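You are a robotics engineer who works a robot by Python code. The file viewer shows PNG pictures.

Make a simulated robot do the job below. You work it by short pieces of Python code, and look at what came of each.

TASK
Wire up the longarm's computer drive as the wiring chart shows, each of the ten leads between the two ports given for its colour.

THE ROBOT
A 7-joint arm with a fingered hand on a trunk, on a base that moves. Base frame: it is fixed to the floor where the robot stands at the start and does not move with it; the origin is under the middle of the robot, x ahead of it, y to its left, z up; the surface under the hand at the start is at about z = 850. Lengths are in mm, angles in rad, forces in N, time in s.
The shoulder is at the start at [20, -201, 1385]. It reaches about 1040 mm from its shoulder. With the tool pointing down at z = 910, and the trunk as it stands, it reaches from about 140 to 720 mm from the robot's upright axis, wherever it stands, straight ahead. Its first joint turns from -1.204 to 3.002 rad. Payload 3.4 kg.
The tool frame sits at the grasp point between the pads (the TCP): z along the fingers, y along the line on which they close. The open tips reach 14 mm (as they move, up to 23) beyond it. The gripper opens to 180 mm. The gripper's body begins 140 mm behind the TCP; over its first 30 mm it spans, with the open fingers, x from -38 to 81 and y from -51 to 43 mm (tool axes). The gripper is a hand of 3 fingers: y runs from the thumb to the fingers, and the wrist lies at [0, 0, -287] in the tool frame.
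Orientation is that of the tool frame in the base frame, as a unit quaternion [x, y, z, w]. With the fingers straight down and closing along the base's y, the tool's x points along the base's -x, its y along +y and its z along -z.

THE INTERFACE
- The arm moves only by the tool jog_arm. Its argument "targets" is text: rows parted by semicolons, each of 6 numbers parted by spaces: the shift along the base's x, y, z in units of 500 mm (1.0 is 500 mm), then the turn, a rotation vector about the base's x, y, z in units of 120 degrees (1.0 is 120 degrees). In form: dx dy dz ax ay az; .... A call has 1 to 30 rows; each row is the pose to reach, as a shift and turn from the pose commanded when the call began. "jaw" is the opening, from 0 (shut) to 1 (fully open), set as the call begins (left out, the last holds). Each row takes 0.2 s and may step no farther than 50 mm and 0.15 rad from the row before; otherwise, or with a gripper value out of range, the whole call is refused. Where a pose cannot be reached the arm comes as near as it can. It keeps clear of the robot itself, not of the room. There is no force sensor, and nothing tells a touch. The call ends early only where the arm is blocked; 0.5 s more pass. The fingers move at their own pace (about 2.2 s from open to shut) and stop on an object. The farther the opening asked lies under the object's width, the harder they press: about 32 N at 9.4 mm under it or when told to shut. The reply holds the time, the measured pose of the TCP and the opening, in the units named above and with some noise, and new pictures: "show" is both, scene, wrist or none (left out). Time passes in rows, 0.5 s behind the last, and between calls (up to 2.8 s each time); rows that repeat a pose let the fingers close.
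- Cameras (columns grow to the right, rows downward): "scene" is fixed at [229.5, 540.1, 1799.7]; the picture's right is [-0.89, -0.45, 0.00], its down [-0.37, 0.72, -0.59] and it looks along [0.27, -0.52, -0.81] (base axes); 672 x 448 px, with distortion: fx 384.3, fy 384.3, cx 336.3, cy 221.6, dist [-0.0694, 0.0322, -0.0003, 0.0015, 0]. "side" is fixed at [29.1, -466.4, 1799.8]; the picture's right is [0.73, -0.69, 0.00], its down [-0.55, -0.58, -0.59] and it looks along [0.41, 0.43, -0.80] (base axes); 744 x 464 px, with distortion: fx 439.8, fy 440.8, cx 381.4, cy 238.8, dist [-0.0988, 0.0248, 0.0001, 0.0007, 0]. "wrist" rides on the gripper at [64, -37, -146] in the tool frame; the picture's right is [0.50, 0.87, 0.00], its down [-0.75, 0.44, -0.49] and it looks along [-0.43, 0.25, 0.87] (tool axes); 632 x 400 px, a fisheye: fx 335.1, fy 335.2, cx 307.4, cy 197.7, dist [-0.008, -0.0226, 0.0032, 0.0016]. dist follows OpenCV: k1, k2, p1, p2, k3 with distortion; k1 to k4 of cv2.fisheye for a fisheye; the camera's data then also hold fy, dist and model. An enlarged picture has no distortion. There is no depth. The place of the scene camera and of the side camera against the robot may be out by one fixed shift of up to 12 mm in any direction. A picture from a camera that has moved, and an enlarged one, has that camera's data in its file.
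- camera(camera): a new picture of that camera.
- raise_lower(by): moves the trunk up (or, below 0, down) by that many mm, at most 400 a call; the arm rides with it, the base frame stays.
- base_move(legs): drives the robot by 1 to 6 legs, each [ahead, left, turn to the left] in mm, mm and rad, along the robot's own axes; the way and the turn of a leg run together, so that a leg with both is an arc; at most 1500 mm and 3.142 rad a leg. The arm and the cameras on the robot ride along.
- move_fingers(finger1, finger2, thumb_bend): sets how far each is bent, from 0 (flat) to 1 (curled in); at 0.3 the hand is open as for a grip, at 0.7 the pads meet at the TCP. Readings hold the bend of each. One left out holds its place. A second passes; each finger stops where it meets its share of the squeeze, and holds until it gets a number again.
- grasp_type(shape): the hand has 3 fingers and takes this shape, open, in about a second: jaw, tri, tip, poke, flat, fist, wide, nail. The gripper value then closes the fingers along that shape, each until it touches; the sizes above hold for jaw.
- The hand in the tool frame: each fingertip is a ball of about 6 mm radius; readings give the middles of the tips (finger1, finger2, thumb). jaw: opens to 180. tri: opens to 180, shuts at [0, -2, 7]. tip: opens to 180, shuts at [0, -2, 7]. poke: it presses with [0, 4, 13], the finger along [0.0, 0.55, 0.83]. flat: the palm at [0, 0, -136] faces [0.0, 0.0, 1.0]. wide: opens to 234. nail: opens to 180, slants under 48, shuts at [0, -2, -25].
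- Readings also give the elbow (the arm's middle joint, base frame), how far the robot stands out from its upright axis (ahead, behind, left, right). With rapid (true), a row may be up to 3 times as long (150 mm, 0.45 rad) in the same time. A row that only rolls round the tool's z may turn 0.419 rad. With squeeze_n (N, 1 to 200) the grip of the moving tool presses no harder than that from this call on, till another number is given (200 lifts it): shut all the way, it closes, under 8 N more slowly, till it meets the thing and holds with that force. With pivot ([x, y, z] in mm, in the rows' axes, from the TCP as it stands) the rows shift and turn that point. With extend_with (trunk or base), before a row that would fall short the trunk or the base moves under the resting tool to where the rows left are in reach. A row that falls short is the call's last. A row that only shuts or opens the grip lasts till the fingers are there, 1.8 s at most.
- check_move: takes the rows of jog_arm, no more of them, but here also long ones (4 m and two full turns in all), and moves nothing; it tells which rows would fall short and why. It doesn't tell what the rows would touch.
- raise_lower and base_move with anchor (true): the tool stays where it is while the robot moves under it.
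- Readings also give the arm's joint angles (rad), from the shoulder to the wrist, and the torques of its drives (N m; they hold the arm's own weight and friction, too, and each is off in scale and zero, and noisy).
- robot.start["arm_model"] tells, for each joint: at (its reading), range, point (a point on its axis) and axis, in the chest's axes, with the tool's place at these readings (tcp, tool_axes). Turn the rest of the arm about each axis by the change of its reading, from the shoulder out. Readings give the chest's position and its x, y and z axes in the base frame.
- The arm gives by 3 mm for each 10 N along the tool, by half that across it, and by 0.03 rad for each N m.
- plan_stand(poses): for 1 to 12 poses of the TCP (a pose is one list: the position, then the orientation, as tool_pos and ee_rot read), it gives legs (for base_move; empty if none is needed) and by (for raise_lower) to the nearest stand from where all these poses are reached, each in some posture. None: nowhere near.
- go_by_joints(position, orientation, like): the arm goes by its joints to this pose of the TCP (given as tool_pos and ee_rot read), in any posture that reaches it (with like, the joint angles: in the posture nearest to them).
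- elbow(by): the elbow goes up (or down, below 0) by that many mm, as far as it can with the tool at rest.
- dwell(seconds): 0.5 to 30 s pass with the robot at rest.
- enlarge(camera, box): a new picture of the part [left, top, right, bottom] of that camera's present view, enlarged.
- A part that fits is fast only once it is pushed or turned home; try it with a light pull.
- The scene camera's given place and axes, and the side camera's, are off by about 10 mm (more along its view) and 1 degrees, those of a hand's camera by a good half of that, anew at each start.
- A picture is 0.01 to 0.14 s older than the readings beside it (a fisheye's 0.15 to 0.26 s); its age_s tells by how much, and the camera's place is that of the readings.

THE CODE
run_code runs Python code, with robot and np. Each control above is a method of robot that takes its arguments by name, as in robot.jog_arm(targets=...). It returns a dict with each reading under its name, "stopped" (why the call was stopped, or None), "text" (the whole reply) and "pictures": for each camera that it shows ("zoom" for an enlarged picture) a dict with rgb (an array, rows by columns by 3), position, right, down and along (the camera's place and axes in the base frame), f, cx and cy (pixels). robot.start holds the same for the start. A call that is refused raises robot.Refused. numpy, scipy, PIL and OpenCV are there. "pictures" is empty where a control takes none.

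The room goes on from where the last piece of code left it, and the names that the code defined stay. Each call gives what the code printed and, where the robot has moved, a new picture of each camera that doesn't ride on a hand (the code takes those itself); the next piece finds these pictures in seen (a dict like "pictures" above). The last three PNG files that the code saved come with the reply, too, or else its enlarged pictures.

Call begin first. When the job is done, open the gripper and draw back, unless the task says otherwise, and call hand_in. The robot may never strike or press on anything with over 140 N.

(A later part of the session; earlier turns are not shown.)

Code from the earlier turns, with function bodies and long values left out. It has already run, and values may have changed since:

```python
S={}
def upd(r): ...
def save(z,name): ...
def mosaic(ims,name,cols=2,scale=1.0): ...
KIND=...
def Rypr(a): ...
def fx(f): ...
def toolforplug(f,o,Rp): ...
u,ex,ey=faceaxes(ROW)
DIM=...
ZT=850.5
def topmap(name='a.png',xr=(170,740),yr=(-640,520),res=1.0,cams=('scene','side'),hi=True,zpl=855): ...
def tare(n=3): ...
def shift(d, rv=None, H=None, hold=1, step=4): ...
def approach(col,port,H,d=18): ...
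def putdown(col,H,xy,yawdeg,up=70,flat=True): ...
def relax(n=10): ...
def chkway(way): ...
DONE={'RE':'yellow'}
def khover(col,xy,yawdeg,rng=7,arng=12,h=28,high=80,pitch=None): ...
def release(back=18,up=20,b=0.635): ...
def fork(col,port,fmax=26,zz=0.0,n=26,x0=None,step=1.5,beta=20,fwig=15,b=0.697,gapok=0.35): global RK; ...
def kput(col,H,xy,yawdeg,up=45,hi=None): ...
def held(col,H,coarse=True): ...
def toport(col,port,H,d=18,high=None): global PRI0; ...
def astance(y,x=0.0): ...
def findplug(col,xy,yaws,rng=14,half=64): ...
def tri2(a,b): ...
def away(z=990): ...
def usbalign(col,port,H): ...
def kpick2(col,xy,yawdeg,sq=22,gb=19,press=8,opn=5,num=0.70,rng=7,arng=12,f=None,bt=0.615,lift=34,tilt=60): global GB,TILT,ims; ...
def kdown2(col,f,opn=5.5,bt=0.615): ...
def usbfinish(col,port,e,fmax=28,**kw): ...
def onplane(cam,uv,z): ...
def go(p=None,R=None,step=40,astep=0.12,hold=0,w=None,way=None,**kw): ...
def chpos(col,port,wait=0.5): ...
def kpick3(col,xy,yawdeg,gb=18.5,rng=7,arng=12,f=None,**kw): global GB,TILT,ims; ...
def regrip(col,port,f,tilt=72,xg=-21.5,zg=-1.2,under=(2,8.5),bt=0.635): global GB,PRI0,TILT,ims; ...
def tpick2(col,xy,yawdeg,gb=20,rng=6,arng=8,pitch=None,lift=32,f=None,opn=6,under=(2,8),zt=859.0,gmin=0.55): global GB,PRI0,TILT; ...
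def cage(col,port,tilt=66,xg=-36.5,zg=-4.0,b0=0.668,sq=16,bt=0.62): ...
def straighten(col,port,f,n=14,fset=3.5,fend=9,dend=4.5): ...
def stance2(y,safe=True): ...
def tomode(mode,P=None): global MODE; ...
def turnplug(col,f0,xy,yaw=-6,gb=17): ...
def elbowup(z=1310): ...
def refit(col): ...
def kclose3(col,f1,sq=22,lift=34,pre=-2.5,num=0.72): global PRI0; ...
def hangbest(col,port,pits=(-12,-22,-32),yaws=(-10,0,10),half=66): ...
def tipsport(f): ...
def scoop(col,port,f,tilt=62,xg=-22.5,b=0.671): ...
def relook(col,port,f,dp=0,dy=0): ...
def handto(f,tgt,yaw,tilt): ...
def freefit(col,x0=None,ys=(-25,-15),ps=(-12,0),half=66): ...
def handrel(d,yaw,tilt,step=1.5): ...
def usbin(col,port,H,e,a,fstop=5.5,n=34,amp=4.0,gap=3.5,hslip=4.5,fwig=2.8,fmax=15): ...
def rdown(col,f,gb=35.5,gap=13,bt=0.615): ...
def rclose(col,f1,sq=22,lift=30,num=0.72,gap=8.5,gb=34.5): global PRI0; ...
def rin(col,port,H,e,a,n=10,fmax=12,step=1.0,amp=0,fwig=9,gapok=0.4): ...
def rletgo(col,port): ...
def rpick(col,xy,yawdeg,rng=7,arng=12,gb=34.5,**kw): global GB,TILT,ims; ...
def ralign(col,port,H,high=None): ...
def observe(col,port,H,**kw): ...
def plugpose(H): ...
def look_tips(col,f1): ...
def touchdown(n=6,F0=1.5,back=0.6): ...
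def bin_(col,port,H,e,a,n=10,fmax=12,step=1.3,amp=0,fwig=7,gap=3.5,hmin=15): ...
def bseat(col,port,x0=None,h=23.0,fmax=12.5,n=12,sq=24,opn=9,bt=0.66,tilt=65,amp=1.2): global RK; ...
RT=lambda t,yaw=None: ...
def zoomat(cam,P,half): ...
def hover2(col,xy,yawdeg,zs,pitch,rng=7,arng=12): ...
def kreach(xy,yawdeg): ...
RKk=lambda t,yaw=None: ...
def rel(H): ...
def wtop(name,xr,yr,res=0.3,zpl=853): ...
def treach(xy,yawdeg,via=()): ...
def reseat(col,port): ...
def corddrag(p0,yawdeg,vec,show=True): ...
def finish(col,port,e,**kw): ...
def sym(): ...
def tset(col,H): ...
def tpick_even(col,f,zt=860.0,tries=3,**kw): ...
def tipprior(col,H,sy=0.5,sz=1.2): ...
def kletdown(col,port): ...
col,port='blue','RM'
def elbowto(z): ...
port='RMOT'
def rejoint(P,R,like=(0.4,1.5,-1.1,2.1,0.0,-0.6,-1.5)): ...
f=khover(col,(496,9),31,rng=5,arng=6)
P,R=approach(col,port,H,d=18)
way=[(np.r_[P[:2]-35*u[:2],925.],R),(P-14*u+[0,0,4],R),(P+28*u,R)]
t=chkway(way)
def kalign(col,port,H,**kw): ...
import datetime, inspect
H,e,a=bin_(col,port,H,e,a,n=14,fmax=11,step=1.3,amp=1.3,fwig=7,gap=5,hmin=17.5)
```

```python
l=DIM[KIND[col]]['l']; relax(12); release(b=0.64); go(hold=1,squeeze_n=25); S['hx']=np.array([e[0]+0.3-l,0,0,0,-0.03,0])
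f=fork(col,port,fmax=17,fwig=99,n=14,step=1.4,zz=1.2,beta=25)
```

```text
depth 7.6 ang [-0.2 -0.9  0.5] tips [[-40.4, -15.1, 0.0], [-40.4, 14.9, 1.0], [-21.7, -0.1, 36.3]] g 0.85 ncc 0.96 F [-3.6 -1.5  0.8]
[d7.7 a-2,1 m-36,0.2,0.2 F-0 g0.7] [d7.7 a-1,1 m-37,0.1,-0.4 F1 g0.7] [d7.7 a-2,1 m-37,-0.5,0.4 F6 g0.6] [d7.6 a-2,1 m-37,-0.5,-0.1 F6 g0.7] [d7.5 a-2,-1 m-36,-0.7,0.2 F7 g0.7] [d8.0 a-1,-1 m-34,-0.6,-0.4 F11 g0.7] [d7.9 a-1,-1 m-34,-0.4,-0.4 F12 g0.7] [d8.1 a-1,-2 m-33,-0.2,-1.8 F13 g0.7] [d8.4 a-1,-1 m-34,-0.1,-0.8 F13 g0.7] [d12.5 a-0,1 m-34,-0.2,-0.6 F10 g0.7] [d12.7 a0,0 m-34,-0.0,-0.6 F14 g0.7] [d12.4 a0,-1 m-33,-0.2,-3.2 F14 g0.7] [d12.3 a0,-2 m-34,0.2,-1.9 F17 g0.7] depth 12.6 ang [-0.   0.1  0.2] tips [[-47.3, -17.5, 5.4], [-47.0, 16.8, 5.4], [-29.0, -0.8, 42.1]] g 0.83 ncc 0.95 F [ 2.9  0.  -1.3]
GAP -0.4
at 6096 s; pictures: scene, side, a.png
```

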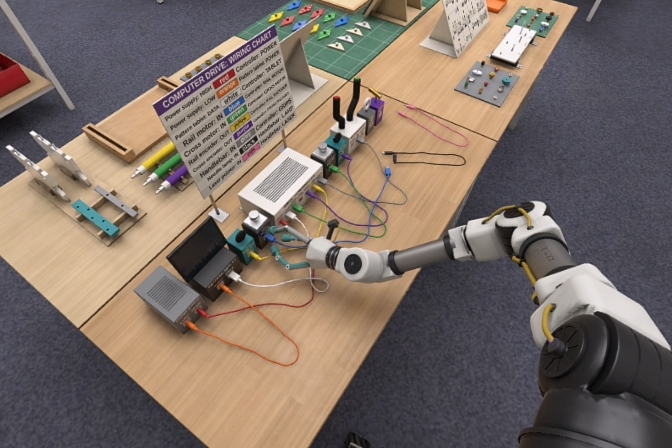

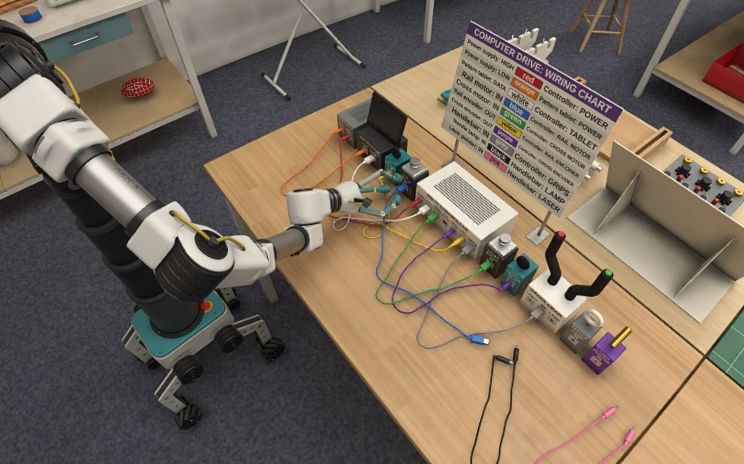

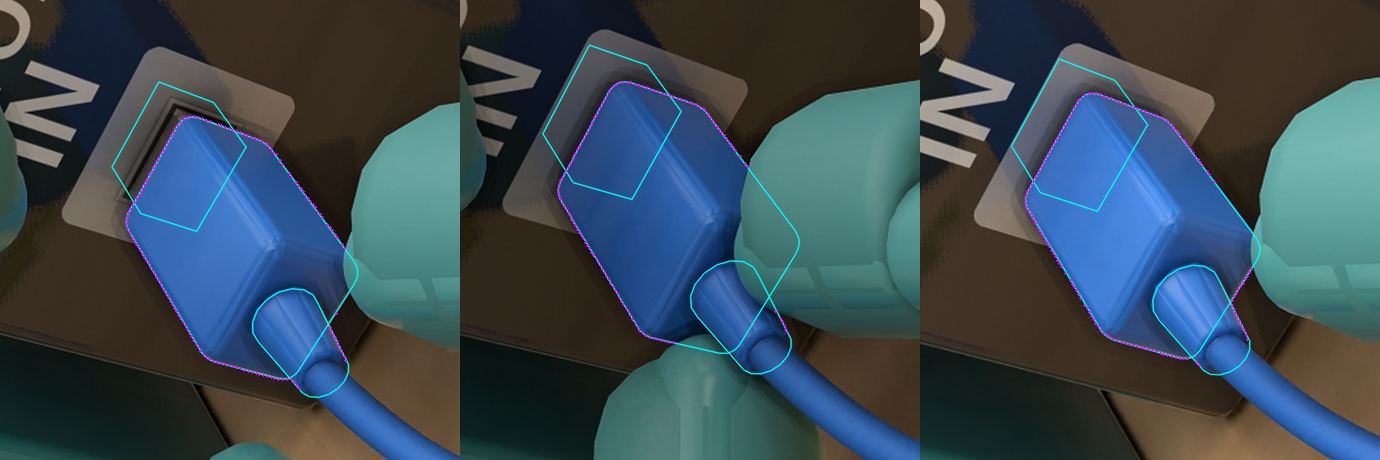

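```python
DONE['RMOT']='blue gap0'
shift([-15,0,30],step=12); shift([-40,0,70],step=25)
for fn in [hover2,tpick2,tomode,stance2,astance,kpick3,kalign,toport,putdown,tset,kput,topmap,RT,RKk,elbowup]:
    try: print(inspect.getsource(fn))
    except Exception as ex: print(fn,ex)
```

```text
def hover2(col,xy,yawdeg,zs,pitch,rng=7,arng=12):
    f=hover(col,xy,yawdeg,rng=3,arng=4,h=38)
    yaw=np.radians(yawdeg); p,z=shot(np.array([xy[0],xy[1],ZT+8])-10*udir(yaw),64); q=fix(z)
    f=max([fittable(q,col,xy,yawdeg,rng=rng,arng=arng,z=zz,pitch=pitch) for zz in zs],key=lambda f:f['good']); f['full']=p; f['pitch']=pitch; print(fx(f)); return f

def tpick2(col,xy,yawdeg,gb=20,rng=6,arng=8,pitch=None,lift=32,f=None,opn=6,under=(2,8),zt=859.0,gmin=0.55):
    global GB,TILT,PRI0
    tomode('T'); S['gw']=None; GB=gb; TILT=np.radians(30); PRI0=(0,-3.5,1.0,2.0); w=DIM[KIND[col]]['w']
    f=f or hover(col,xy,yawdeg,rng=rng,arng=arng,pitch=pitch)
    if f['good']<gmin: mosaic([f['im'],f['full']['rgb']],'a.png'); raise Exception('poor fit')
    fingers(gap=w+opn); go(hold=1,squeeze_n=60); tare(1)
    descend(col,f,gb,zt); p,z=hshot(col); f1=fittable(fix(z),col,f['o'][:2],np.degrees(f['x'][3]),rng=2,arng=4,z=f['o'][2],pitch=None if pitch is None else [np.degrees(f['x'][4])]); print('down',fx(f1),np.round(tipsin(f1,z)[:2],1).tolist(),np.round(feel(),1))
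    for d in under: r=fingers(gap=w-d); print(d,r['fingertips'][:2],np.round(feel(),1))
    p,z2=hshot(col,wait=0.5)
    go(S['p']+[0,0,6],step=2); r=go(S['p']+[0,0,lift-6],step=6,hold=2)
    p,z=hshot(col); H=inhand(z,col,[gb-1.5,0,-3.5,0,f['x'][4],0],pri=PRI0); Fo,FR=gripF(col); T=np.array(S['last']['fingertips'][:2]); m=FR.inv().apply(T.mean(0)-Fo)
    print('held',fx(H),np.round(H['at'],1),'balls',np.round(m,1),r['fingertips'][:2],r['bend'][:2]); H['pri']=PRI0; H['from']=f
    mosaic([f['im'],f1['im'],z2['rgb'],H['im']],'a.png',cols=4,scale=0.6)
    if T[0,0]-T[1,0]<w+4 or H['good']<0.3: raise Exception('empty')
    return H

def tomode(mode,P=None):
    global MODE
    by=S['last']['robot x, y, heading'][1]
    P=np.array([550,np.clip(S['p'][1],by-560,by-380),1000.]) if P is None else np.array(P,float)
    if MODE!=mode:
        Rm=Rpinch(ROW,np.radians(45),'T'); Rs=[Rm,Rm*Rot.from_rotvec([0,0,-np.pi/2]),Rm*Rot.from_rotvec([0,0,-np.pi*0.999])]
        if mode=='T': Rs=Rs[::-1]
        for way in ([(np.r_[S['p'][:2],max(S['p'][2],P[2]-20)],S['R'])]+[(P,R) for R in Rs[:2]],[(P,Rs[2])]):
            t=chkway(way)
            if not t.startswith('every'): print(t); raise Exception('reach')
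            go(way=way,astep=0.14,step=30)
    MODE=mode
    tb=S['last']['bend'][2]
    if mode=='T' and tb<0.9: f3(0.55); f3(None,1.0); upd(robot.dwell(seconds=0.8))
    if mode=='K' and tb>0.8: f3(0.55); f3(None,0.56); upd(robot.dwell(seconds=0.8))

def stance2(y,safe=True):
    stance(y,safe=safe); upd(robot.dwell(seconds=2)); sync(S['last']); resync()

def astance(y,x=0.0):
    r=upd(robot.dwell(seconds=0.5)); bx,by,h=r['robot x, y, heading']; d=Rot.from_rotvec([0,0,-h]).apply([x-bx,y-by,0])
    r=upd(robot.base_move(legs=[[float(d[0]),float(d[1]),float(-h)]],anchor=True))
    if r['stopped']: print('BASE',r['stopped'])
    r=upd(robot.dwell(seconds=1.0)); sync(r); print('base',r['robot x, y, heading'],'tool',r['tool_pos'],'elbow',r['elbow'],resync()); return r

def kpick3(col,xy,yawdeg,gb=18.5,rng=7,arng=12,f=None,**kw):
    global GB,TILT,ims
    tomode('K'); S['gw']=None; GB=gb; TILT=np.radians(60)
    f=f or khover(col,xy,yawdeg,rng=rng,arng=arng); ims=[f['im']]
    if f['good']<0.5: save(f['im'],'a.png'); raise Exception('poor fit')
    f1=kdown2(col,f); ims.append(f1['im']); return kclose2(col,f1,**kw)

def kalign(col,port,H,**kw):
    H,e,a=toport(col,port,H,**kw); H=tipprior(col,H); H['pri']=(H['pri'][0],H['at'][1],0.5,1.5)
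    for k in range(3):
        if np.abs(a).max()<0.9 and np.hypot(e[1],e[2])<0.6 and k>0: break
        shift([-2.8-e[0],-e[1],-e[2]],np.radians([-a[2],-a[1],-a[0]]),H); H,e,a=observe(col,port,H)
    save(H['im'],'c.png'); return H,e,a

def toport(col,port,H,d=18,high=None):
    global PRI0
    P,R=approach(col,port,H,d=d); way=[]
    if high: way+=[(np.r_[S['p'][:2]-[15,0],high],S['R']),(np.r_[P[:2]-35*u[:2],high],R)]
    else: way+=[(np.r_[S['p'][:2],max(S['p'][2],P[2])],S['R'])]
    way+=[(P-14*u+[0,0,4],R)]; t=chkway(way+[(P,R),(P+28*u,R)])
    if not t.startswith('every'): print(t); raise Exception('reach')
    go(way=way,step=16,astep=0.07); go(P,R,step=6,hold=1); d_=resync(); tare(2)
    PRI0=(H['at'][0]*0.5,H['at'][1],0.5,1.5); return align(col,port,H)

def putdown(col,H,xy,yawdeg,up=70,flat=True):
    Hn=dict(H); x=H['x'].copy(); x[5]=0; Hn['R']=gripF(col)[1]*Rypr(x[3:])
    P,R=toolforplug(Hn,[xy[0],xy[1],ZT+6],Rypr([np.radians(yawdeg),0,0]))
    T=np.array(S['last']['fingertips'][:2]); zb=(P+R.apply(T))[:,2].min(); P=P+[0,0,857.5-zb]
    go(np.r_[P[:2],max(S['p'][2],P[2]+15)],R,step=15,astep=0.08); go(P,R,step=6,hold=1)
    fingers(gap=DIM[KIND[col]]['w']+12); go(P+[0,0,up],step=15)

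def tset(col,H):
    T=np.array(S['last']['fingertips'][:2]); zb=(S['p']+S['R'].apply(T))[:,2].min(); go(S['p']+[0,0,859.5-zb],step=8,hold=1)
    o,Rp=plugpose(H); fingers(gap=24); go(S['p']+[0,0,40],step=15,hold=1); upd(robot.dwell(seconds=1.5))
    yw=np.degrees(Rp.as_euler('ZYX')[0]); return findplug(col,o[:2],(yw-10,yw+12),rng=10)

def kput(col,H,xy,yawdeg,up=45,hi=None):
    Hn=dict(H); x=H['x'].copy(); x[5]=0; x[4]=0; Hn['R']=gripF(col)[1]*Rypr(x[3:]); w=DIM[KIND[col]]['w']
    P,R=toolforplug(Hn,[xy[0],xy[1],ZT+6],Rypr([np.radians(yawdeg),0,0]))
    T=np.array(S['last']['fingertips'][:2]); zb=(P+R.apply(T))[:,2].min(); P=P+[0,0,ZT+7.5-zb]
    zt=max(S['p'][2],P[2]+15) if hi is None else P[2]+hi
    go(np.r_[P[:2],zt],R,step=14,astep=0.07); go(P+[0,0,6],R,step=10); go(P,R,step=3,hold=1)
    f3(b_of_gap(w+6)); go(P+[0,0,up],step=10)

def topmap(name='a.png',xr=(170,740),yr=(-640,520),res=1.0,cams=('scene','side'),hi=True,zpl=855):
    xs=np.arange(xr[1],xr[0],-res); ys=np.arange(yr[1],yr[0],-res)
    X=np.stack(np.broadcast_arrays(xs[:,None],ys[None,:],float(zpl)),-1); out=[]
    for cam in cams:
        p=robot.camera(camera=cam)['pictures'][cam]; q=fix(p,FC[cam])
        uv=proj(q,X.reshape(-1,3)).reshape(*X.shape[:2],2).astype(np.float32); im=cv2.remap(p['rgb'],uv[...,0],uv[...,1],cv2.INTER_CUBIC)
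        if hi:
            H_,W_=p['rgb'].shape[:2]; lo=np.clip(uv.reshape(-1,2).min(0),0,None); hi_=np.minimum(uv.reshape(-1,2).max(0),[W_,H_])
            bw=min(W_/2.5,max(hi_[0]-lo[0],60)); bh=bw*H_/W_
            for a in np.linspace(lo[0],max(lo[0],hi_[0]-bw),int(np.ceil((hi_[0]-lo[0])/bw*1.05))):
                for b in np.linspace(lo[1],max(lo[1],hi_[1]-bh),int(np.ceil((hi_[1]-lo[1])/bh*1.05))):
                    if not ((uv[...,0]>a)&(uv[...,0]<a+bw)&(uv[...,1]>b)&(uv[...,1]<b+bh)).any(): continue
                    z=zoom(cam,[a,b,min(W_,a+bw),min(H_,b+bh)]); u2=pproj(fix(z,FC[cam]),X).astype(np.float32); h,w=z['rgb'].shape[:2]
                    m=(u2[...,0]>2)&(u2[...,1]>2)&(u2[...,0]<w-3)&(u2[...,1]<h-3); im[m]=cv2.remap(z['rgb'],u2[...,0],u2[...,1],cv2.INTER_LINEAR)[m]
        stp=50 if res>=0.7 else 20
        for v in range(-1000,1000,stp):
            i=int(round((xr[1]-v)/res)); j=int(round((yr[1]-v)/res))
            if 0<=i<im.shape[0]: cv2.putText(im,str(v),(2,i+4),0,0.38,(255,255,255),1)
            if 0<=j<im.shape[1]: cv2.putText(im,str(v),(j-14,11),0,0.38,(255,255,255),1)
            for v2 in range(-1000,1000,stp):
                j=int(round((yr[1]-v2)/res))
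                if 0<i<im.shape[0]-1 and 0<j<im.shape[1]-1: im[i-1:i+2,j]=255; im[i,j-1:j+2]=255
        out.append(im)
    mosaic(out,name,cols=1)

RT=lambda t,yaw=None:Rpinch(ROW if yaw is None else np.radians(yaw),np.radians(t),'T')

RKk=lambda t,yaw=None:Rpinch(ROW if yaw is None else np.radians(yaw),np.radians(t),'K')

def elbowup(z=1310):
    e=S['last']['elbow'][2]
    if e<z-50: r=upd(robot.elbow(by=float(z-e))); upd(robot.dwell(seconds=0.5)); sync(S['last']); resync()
at 6099 s; pictures: scene, side
```

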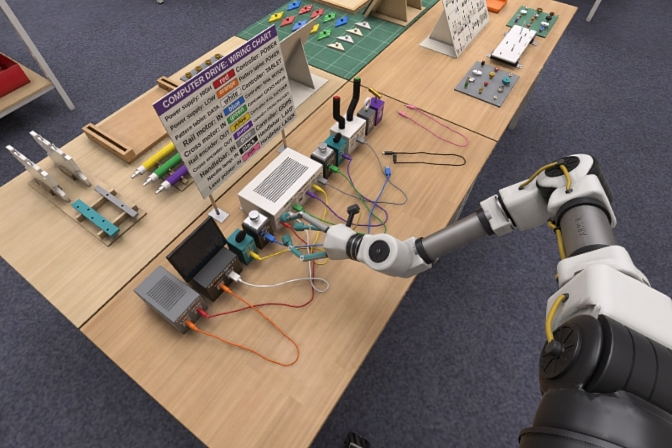

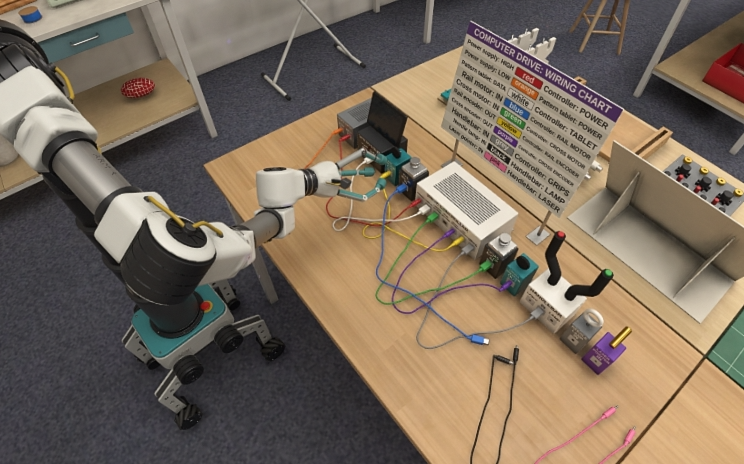

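```python
print(S['p'],S['last']['robot x, y, heading'])
tomode('T')
topmap('a.png',xr=(200,740),yr=(-740,260),res=0.8)
```

```text
[ 576.28  113.21 1007.29] [7.1, 552.0, -0.004]
at 6110 s; pictures: scene, side, a.png
```

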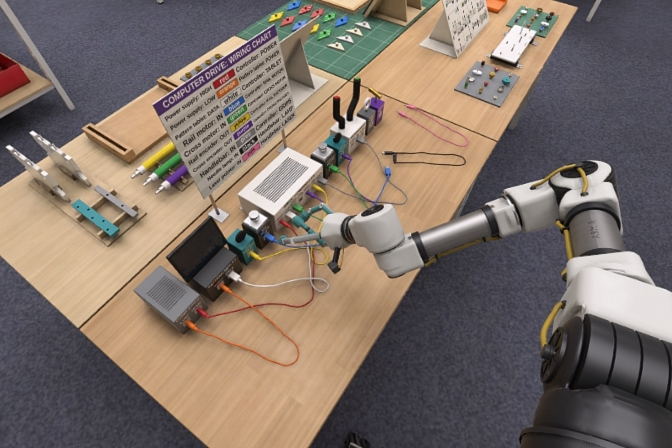

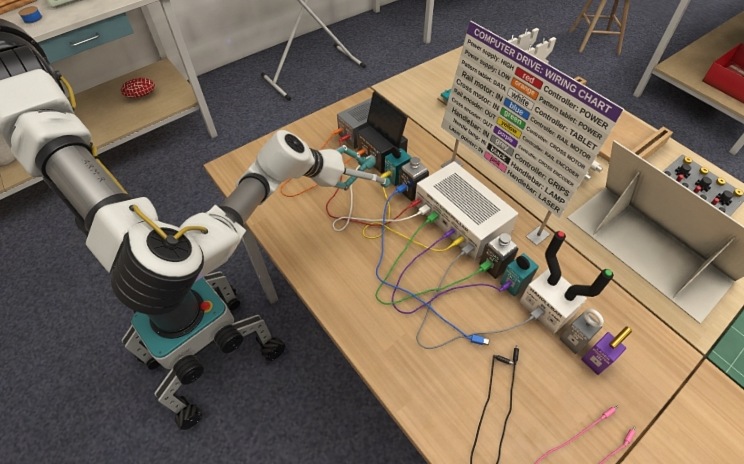

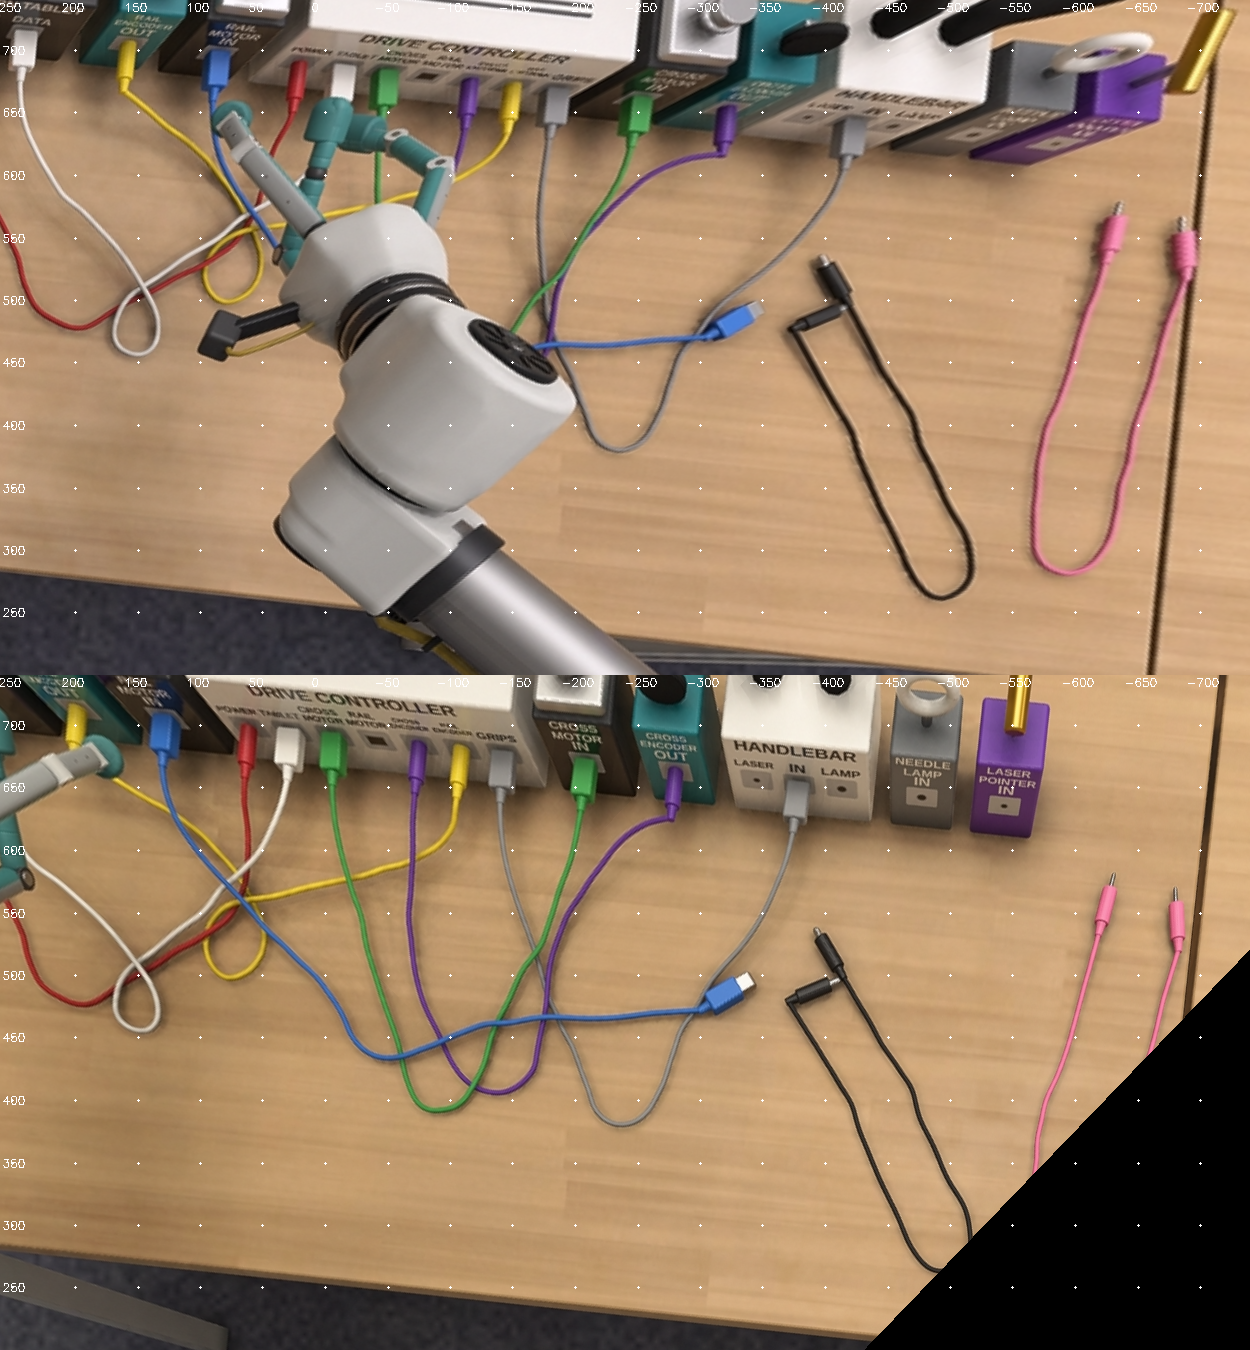

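```python
stance2(230)
topmap('a.png',xr=(400,620),yr=(-460,-160),res=0.3,cams=('side',))
print(treach((492,-334),-63)); print(kreach((492,-334),-63))
```

```text
base [-1.6, 233.0, -0.003] tool [545.0, -202.4, 1001.3] elbow [32.0, -342.7, 1311.6]
every row is in reach
every row is in reach
at 6119 s; pictures: scene, side, a.png
```

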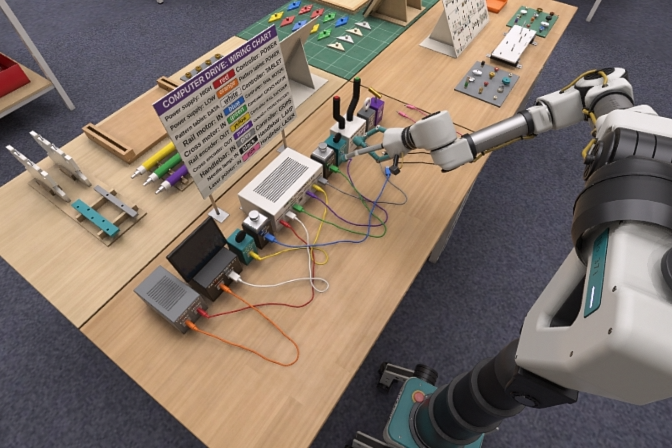

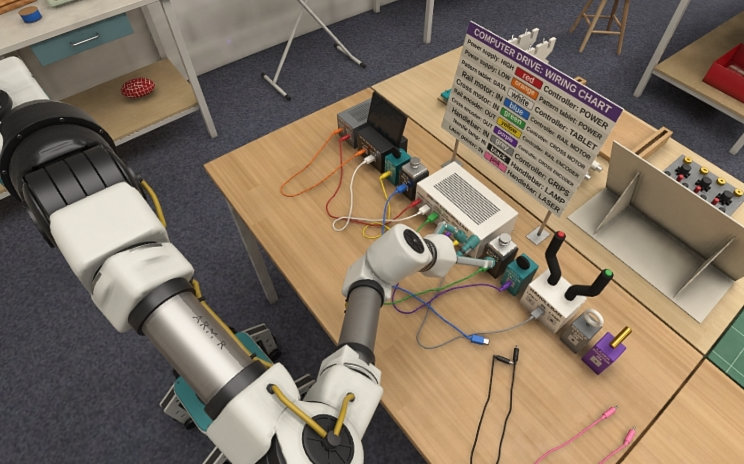

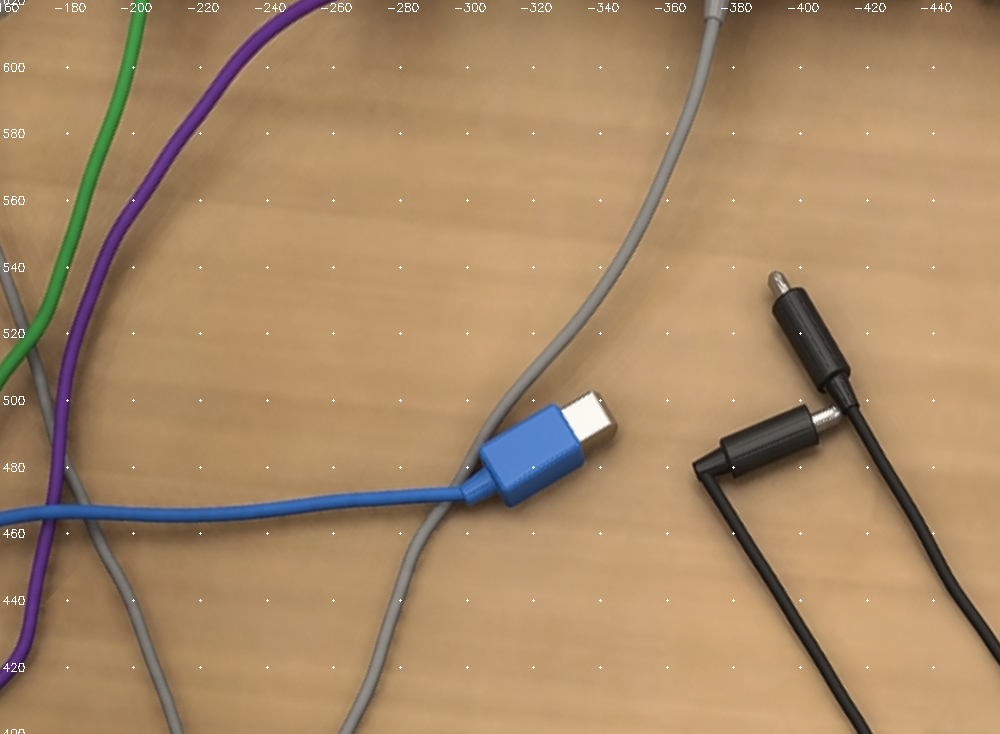

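```python
corddrag((522,-329),-40,(17,25))
go(S['p']+[-20,60,50])
topmap('a.png',xr=(400,620),yr=(-460,-160),res=0.3,cams=('side','scene'))
```

```text
-0.2 -0.6 -1.7 -0.8 -1.4 -3.2 -3.9 [5.37 6.  ]
-4.0 -1.9
at 6141 s; pictures: scene, side, a.png
```

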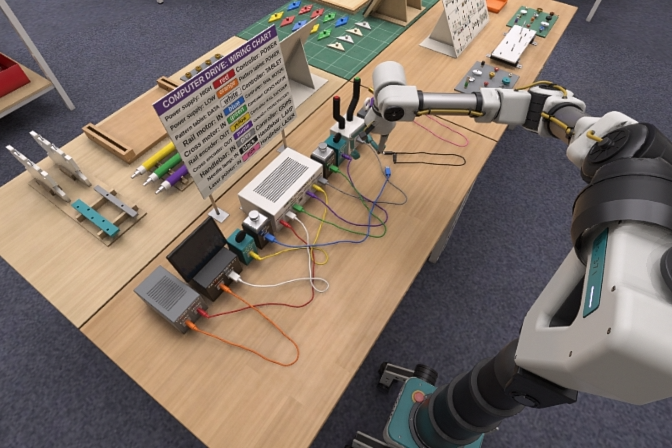

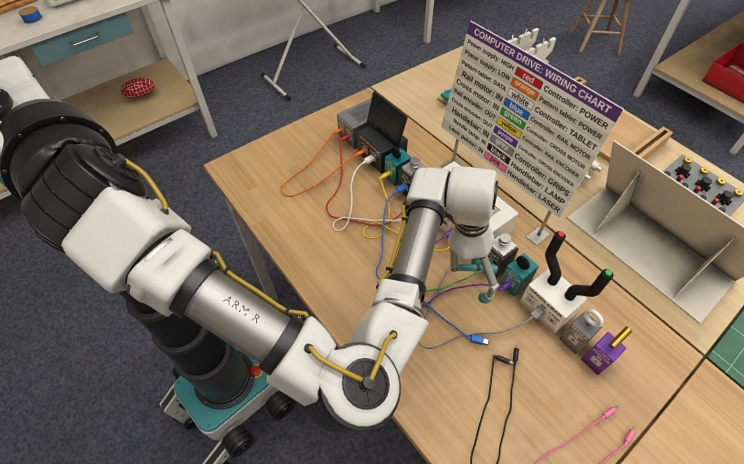

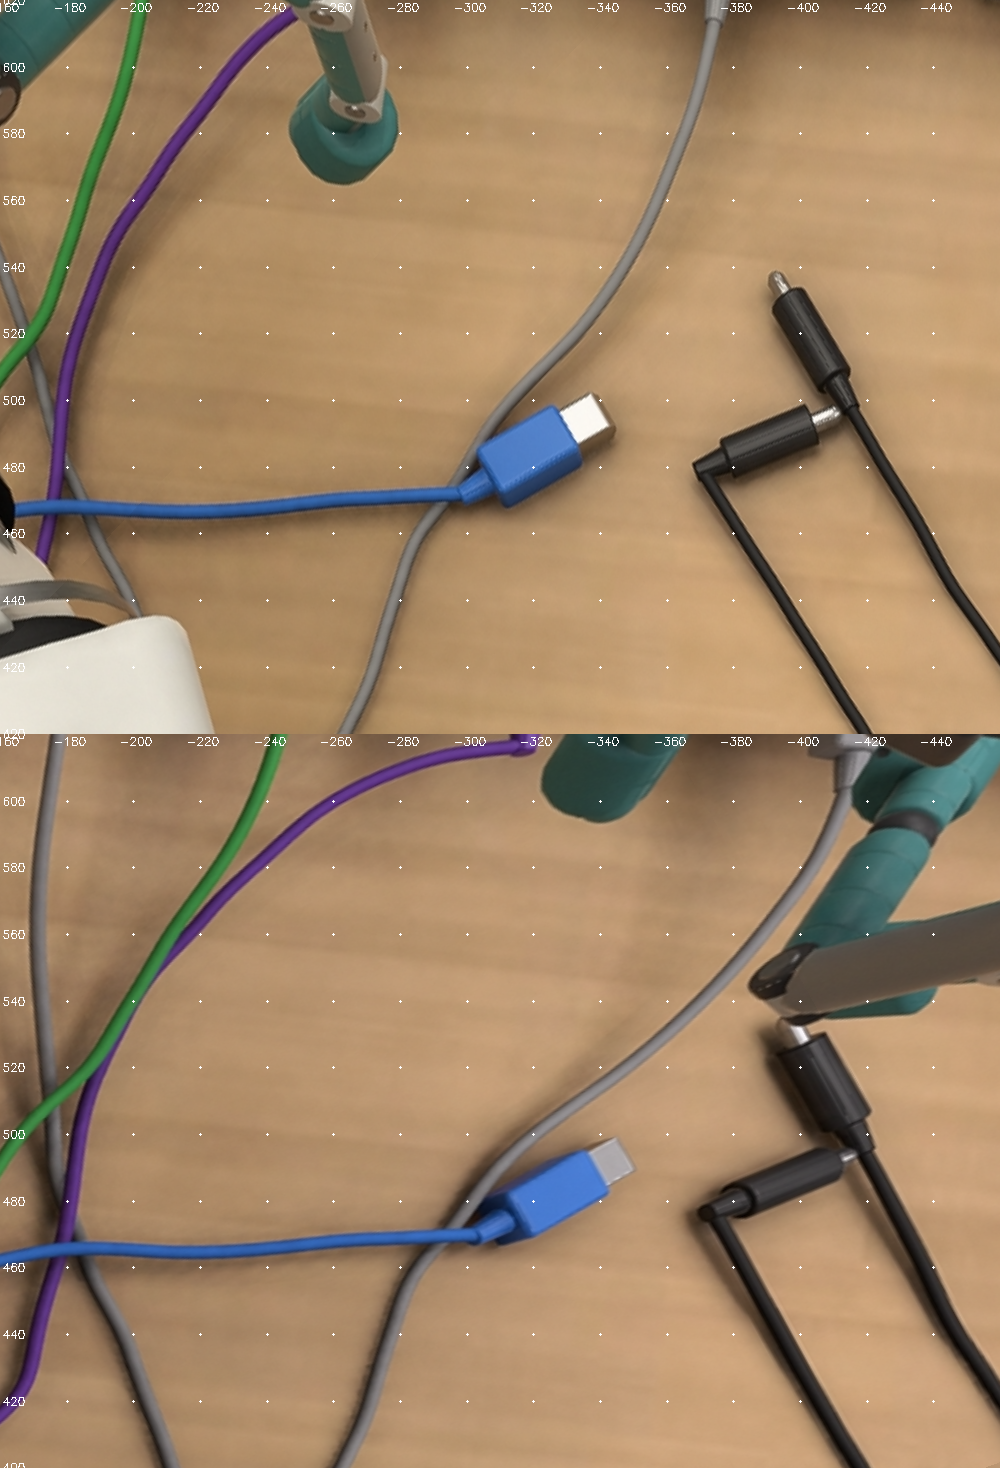

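```python
print(treach((470,-262),-86))
try:
    corddrag((468.5,-265),-80,(-18,-14))
except AssertionError as ex: print(ex)
go(S['p']+[0,70,50])
topmap('a.png',xr=(400,560),yr=(-440,-200),res=0.3,cams=('side','scene'))
```

```text
every row is in reach
 -1.0 -0.8 -0.7 -0.2 -1.2 -1.6 -3.1 -5.3 [5.17 4.8 ]
-5.3 -5.4
at 6162 s; pictures: scene, side, a.png
```

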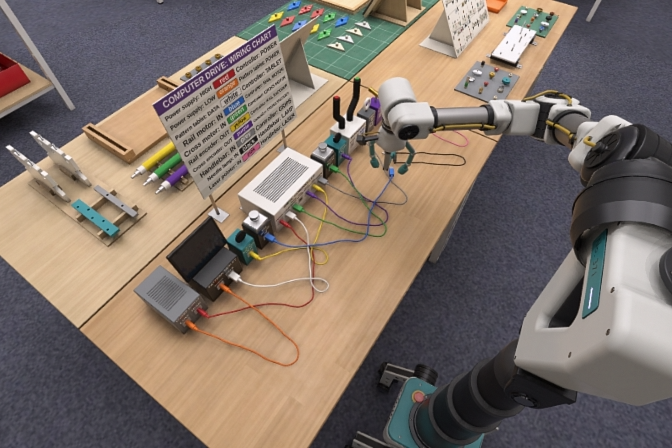

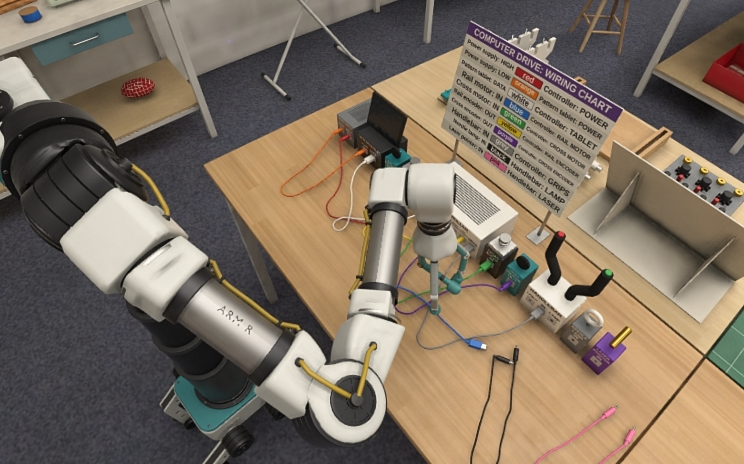

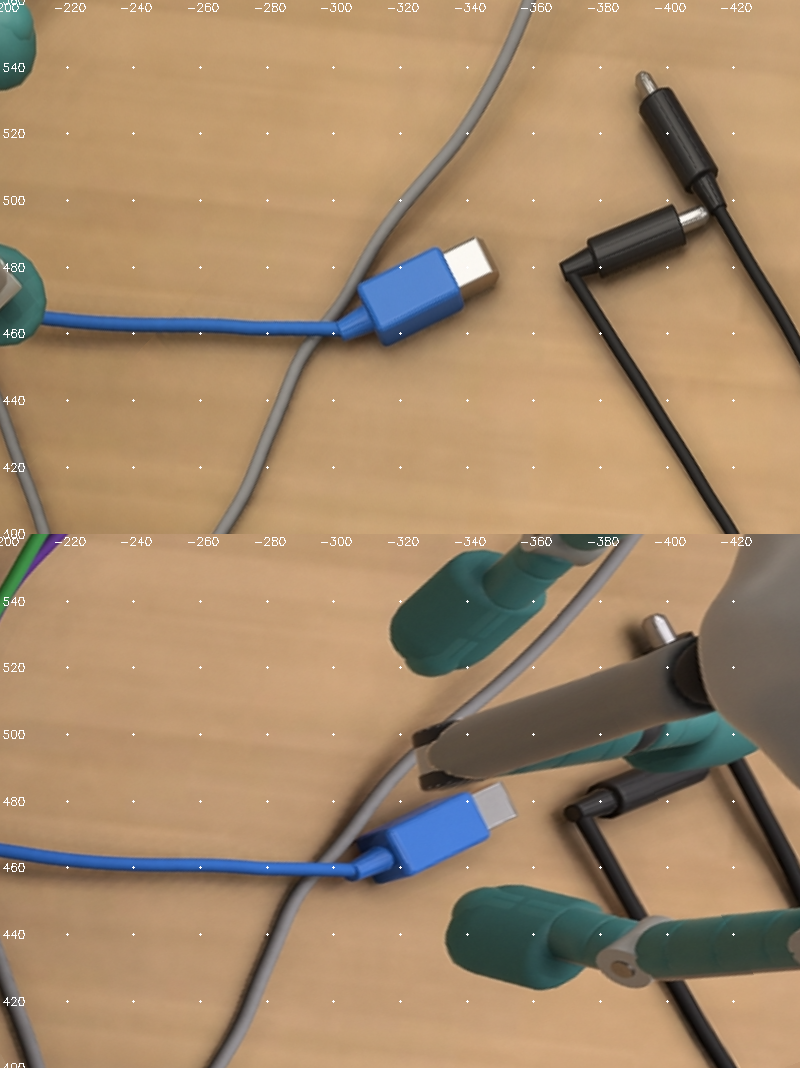

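```python
col,port='blue','RM'; GB=11; TILT=np.radians(30)
f=hover2(col,(478,-338),-66,[ZT+6],None)
mosaic([f['im'],f['full']['rgb']],'a.png')
print(S['last']['joint angles'] if 'joint angles' in S['last'] else S['last'].keys())
```

```text
hover [ 474.15 -337.57  856.92] ypr [-63.93   0.15   0.07] good 0.86 rms 0.50 sync [0.6  0.63 0.44] elbow [78.4, -303.6, 1236.4]
[ 474.09 -338.03  856.51] ypr [-63.73   0.13   0.09] good 0.80 rms 0.56
[0.18, 1.1, -0.712, 1.859, 0.426, -1.405, 1.874]
at 6169 s; pictures: scene, side, a.png
```

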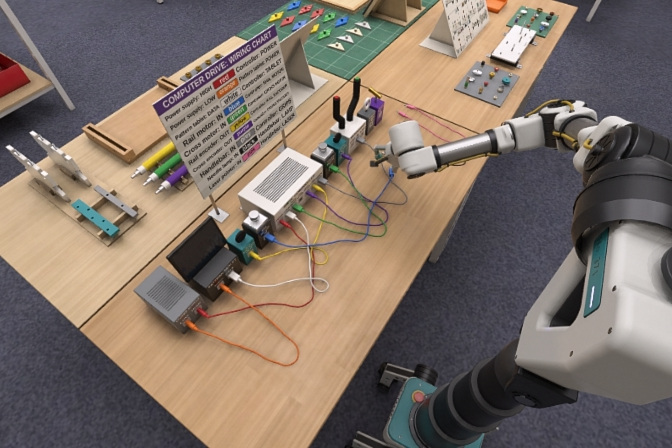

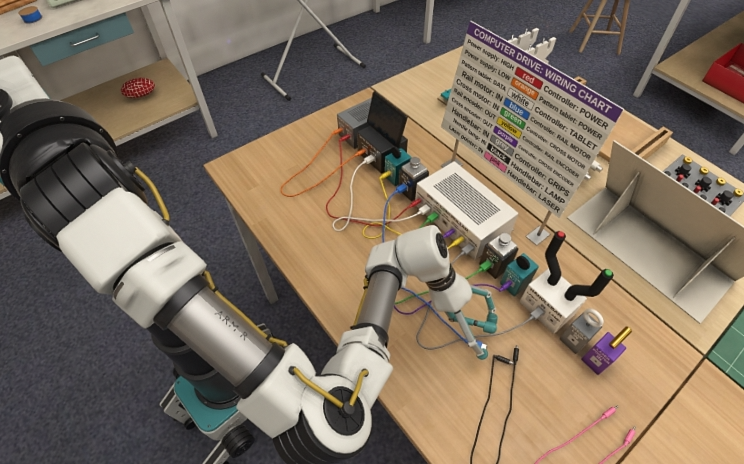

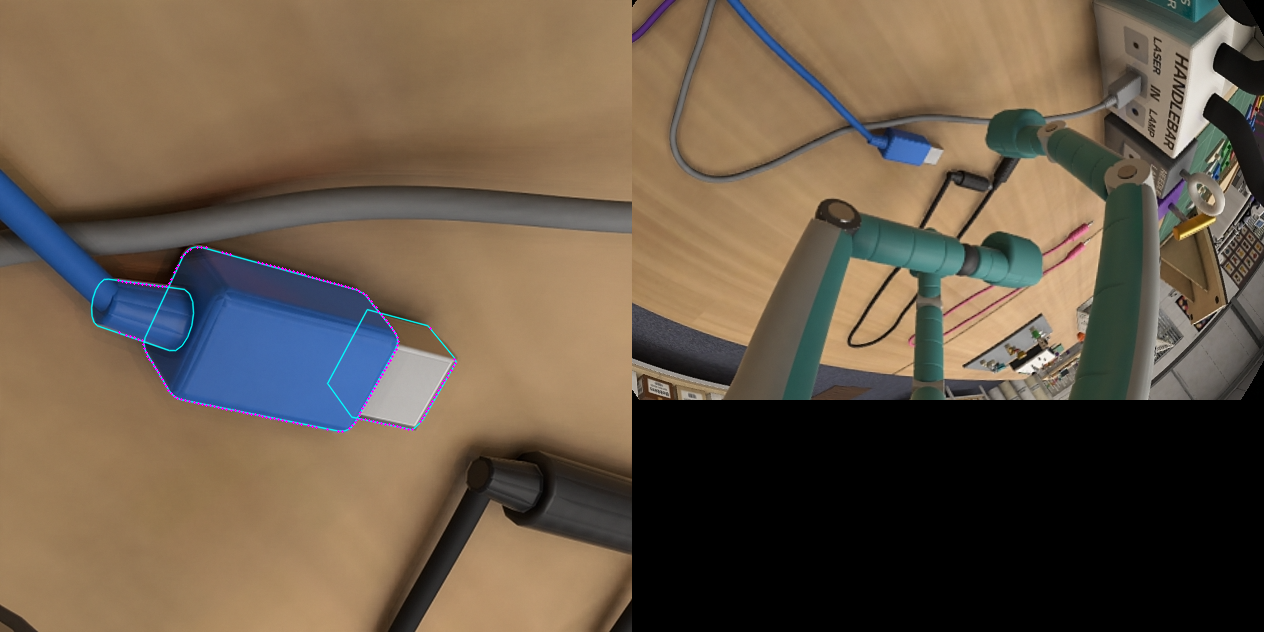

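```python
H=tpick2(col,f['o'][:2],np.degrees(f['x'][3]),gb=11,f=f,opn=4,lift=36)
```

```text
zerr [-0.2 -0.3  0. ]
down [ 474.69 -338.31  856.52] ypr [-63.91  -0.09   0.02] good 0.58 rms 0.50 [[-9.6, 18.2, 2.8], [-9.3, -17.3, 3.9]] [-0.1  0.  -0.7]
2 [[13.5, 7.7, 8.0], [-14.3, 8.0, 7.2]] [-0.4  0.4  0. ]
8 [[11.9, 5.9, 7.8], [-12.1, 5.0, 6.4]] [-0.6  0.4 -1.7]
held [ 7.57 -0.24 -2.52] ypr [-4.75  1.13 -1.96] good 0.73 rms 0.41 [ 0.4 -2.4] balls [-2.  -0.2 -1.4] [[11.7, 5.3, 7.9], [-12.0, 5.9, 6.6]] [0.67, 0.67]
at 6182 s; pictures: scene, side, a.png
```

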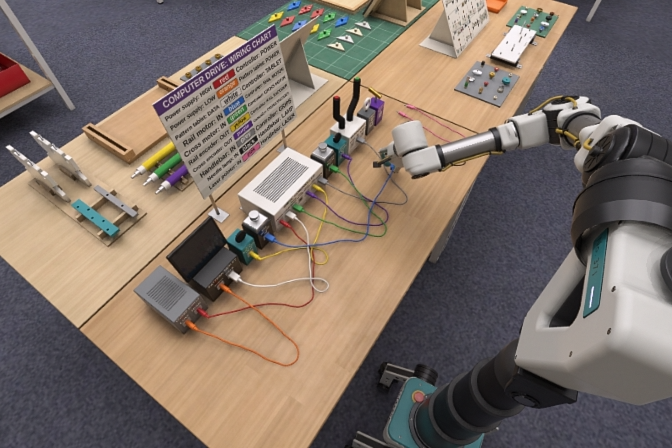

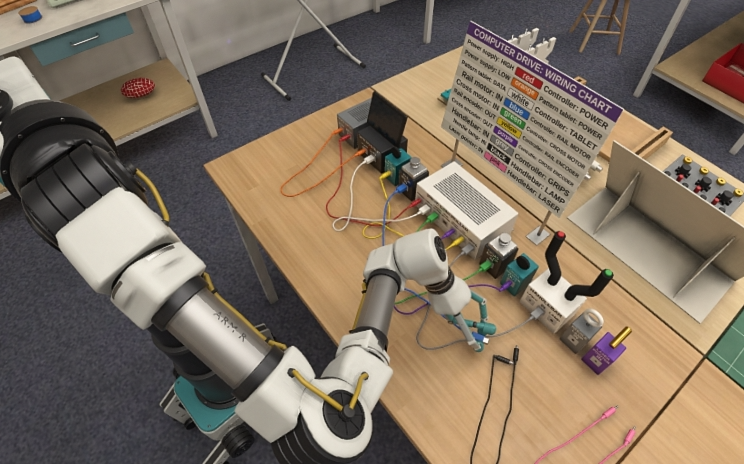

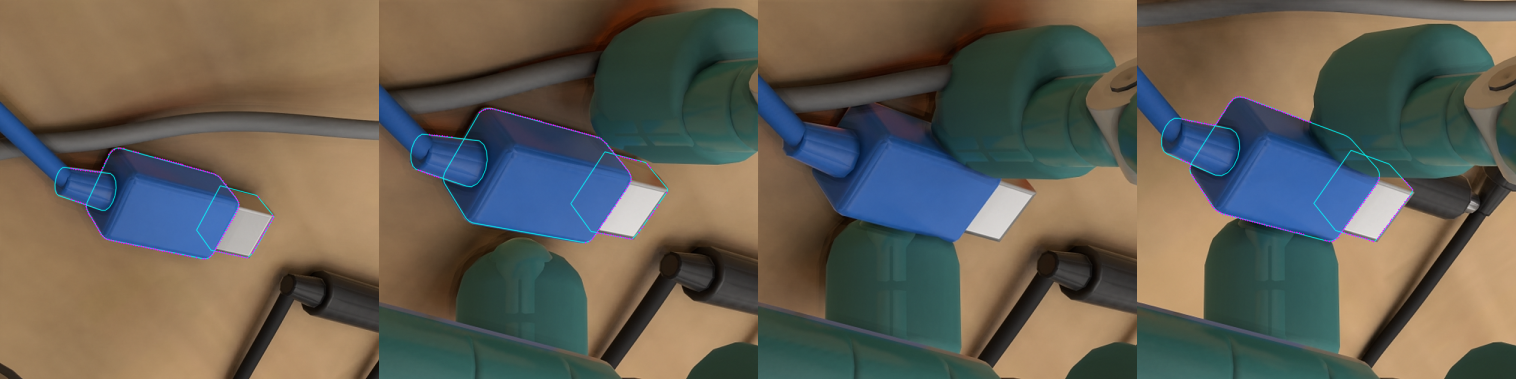

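```python
way=[]
for xy,yw in [((490,-260),-45),((515,-180),-25),((545,-118),-8)]:
    way.append(toolforplug(H,[xy[0],xy[1],ZT+50],Rypr([np.radians(yw),0,0])))
print(chkway(way))
go(way=way,step=14,astep=0.07)
topmap('a.png',xr=(300,700),yr=(-400,160),res=0.6,cams=('side','scene'))
print(S['last']['fingertips'])
```

```text
every row is in reach
[[11.7, 5.3, 7.9], [-12.0, 5.9, 6.6], [0.1, 53.4, -37.5]]
at 6186 s; pictures: scene, side, a.png
```

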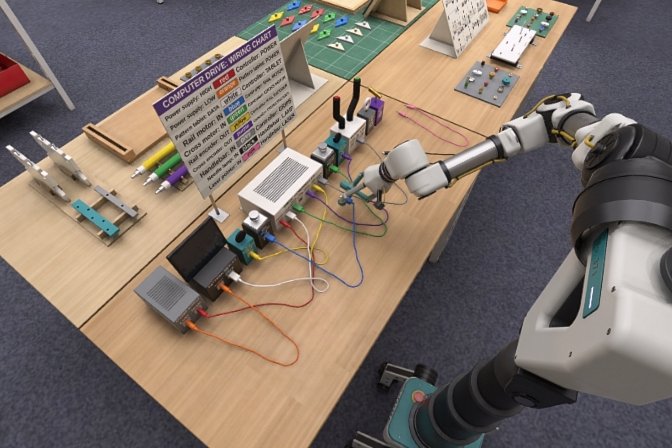

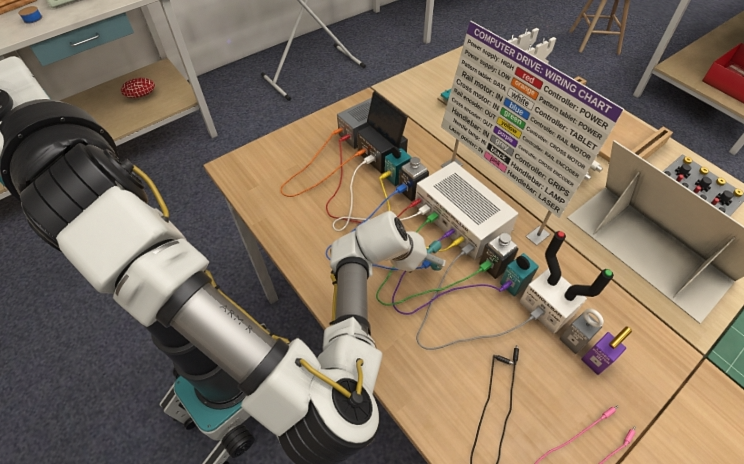

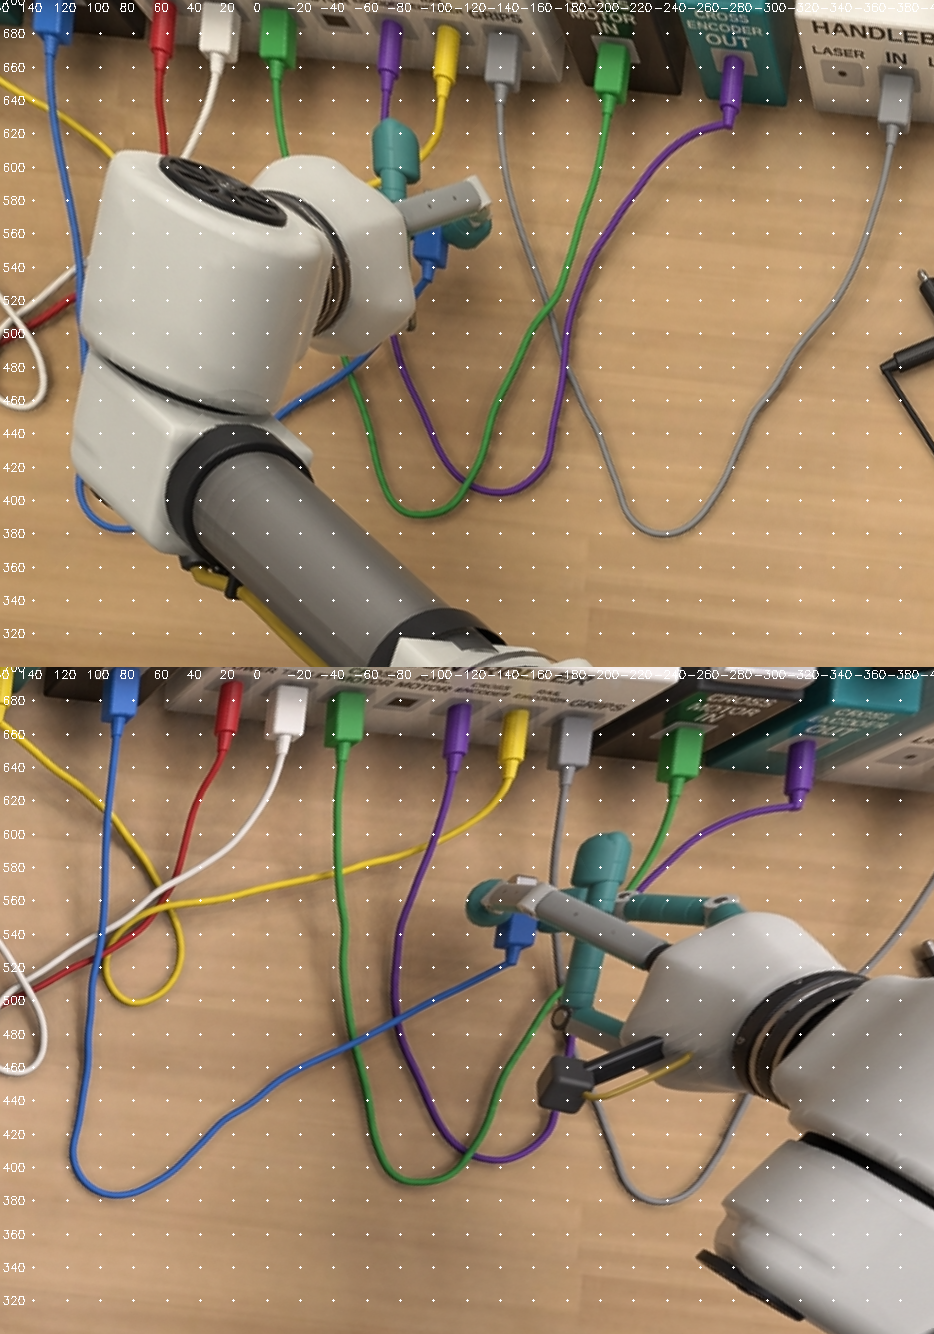

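```python
stance2(350,safe=False)
H=held(col,H)
putdown(col,H,(522,-4),-10)
upd(robot.dwell(seconds=1.0))
f=findplug(col,(522,-4),(-35,-12,10),rng=12); print(fx(f)); save(f['im'],'b.png')
go(S['p']+[0,-60,40])
topmap('a.png',xr=(300,700),yr=(-200,200),res=0.6,cams=('scene',))
```

```text
base [-1.0, 341.4, 0.003] tool [527.3, -22.8, 898.5] elbow [84.2, -203.0, 1252.4]
held [ 8.1  -0.43 -2.83] ypr [-4.35 -0.33 -1.32] good 0.73 rms 0.39 [[11.7, 5.3, 7.9], [-12.0, 5.9, 6.6]]
[523.1   -6.65 856.92] ypr [-14.93   0.11   0.12] good 0.92 rms 0.51
at 6206 s; pictures: scene, side, b.png, a.png
```

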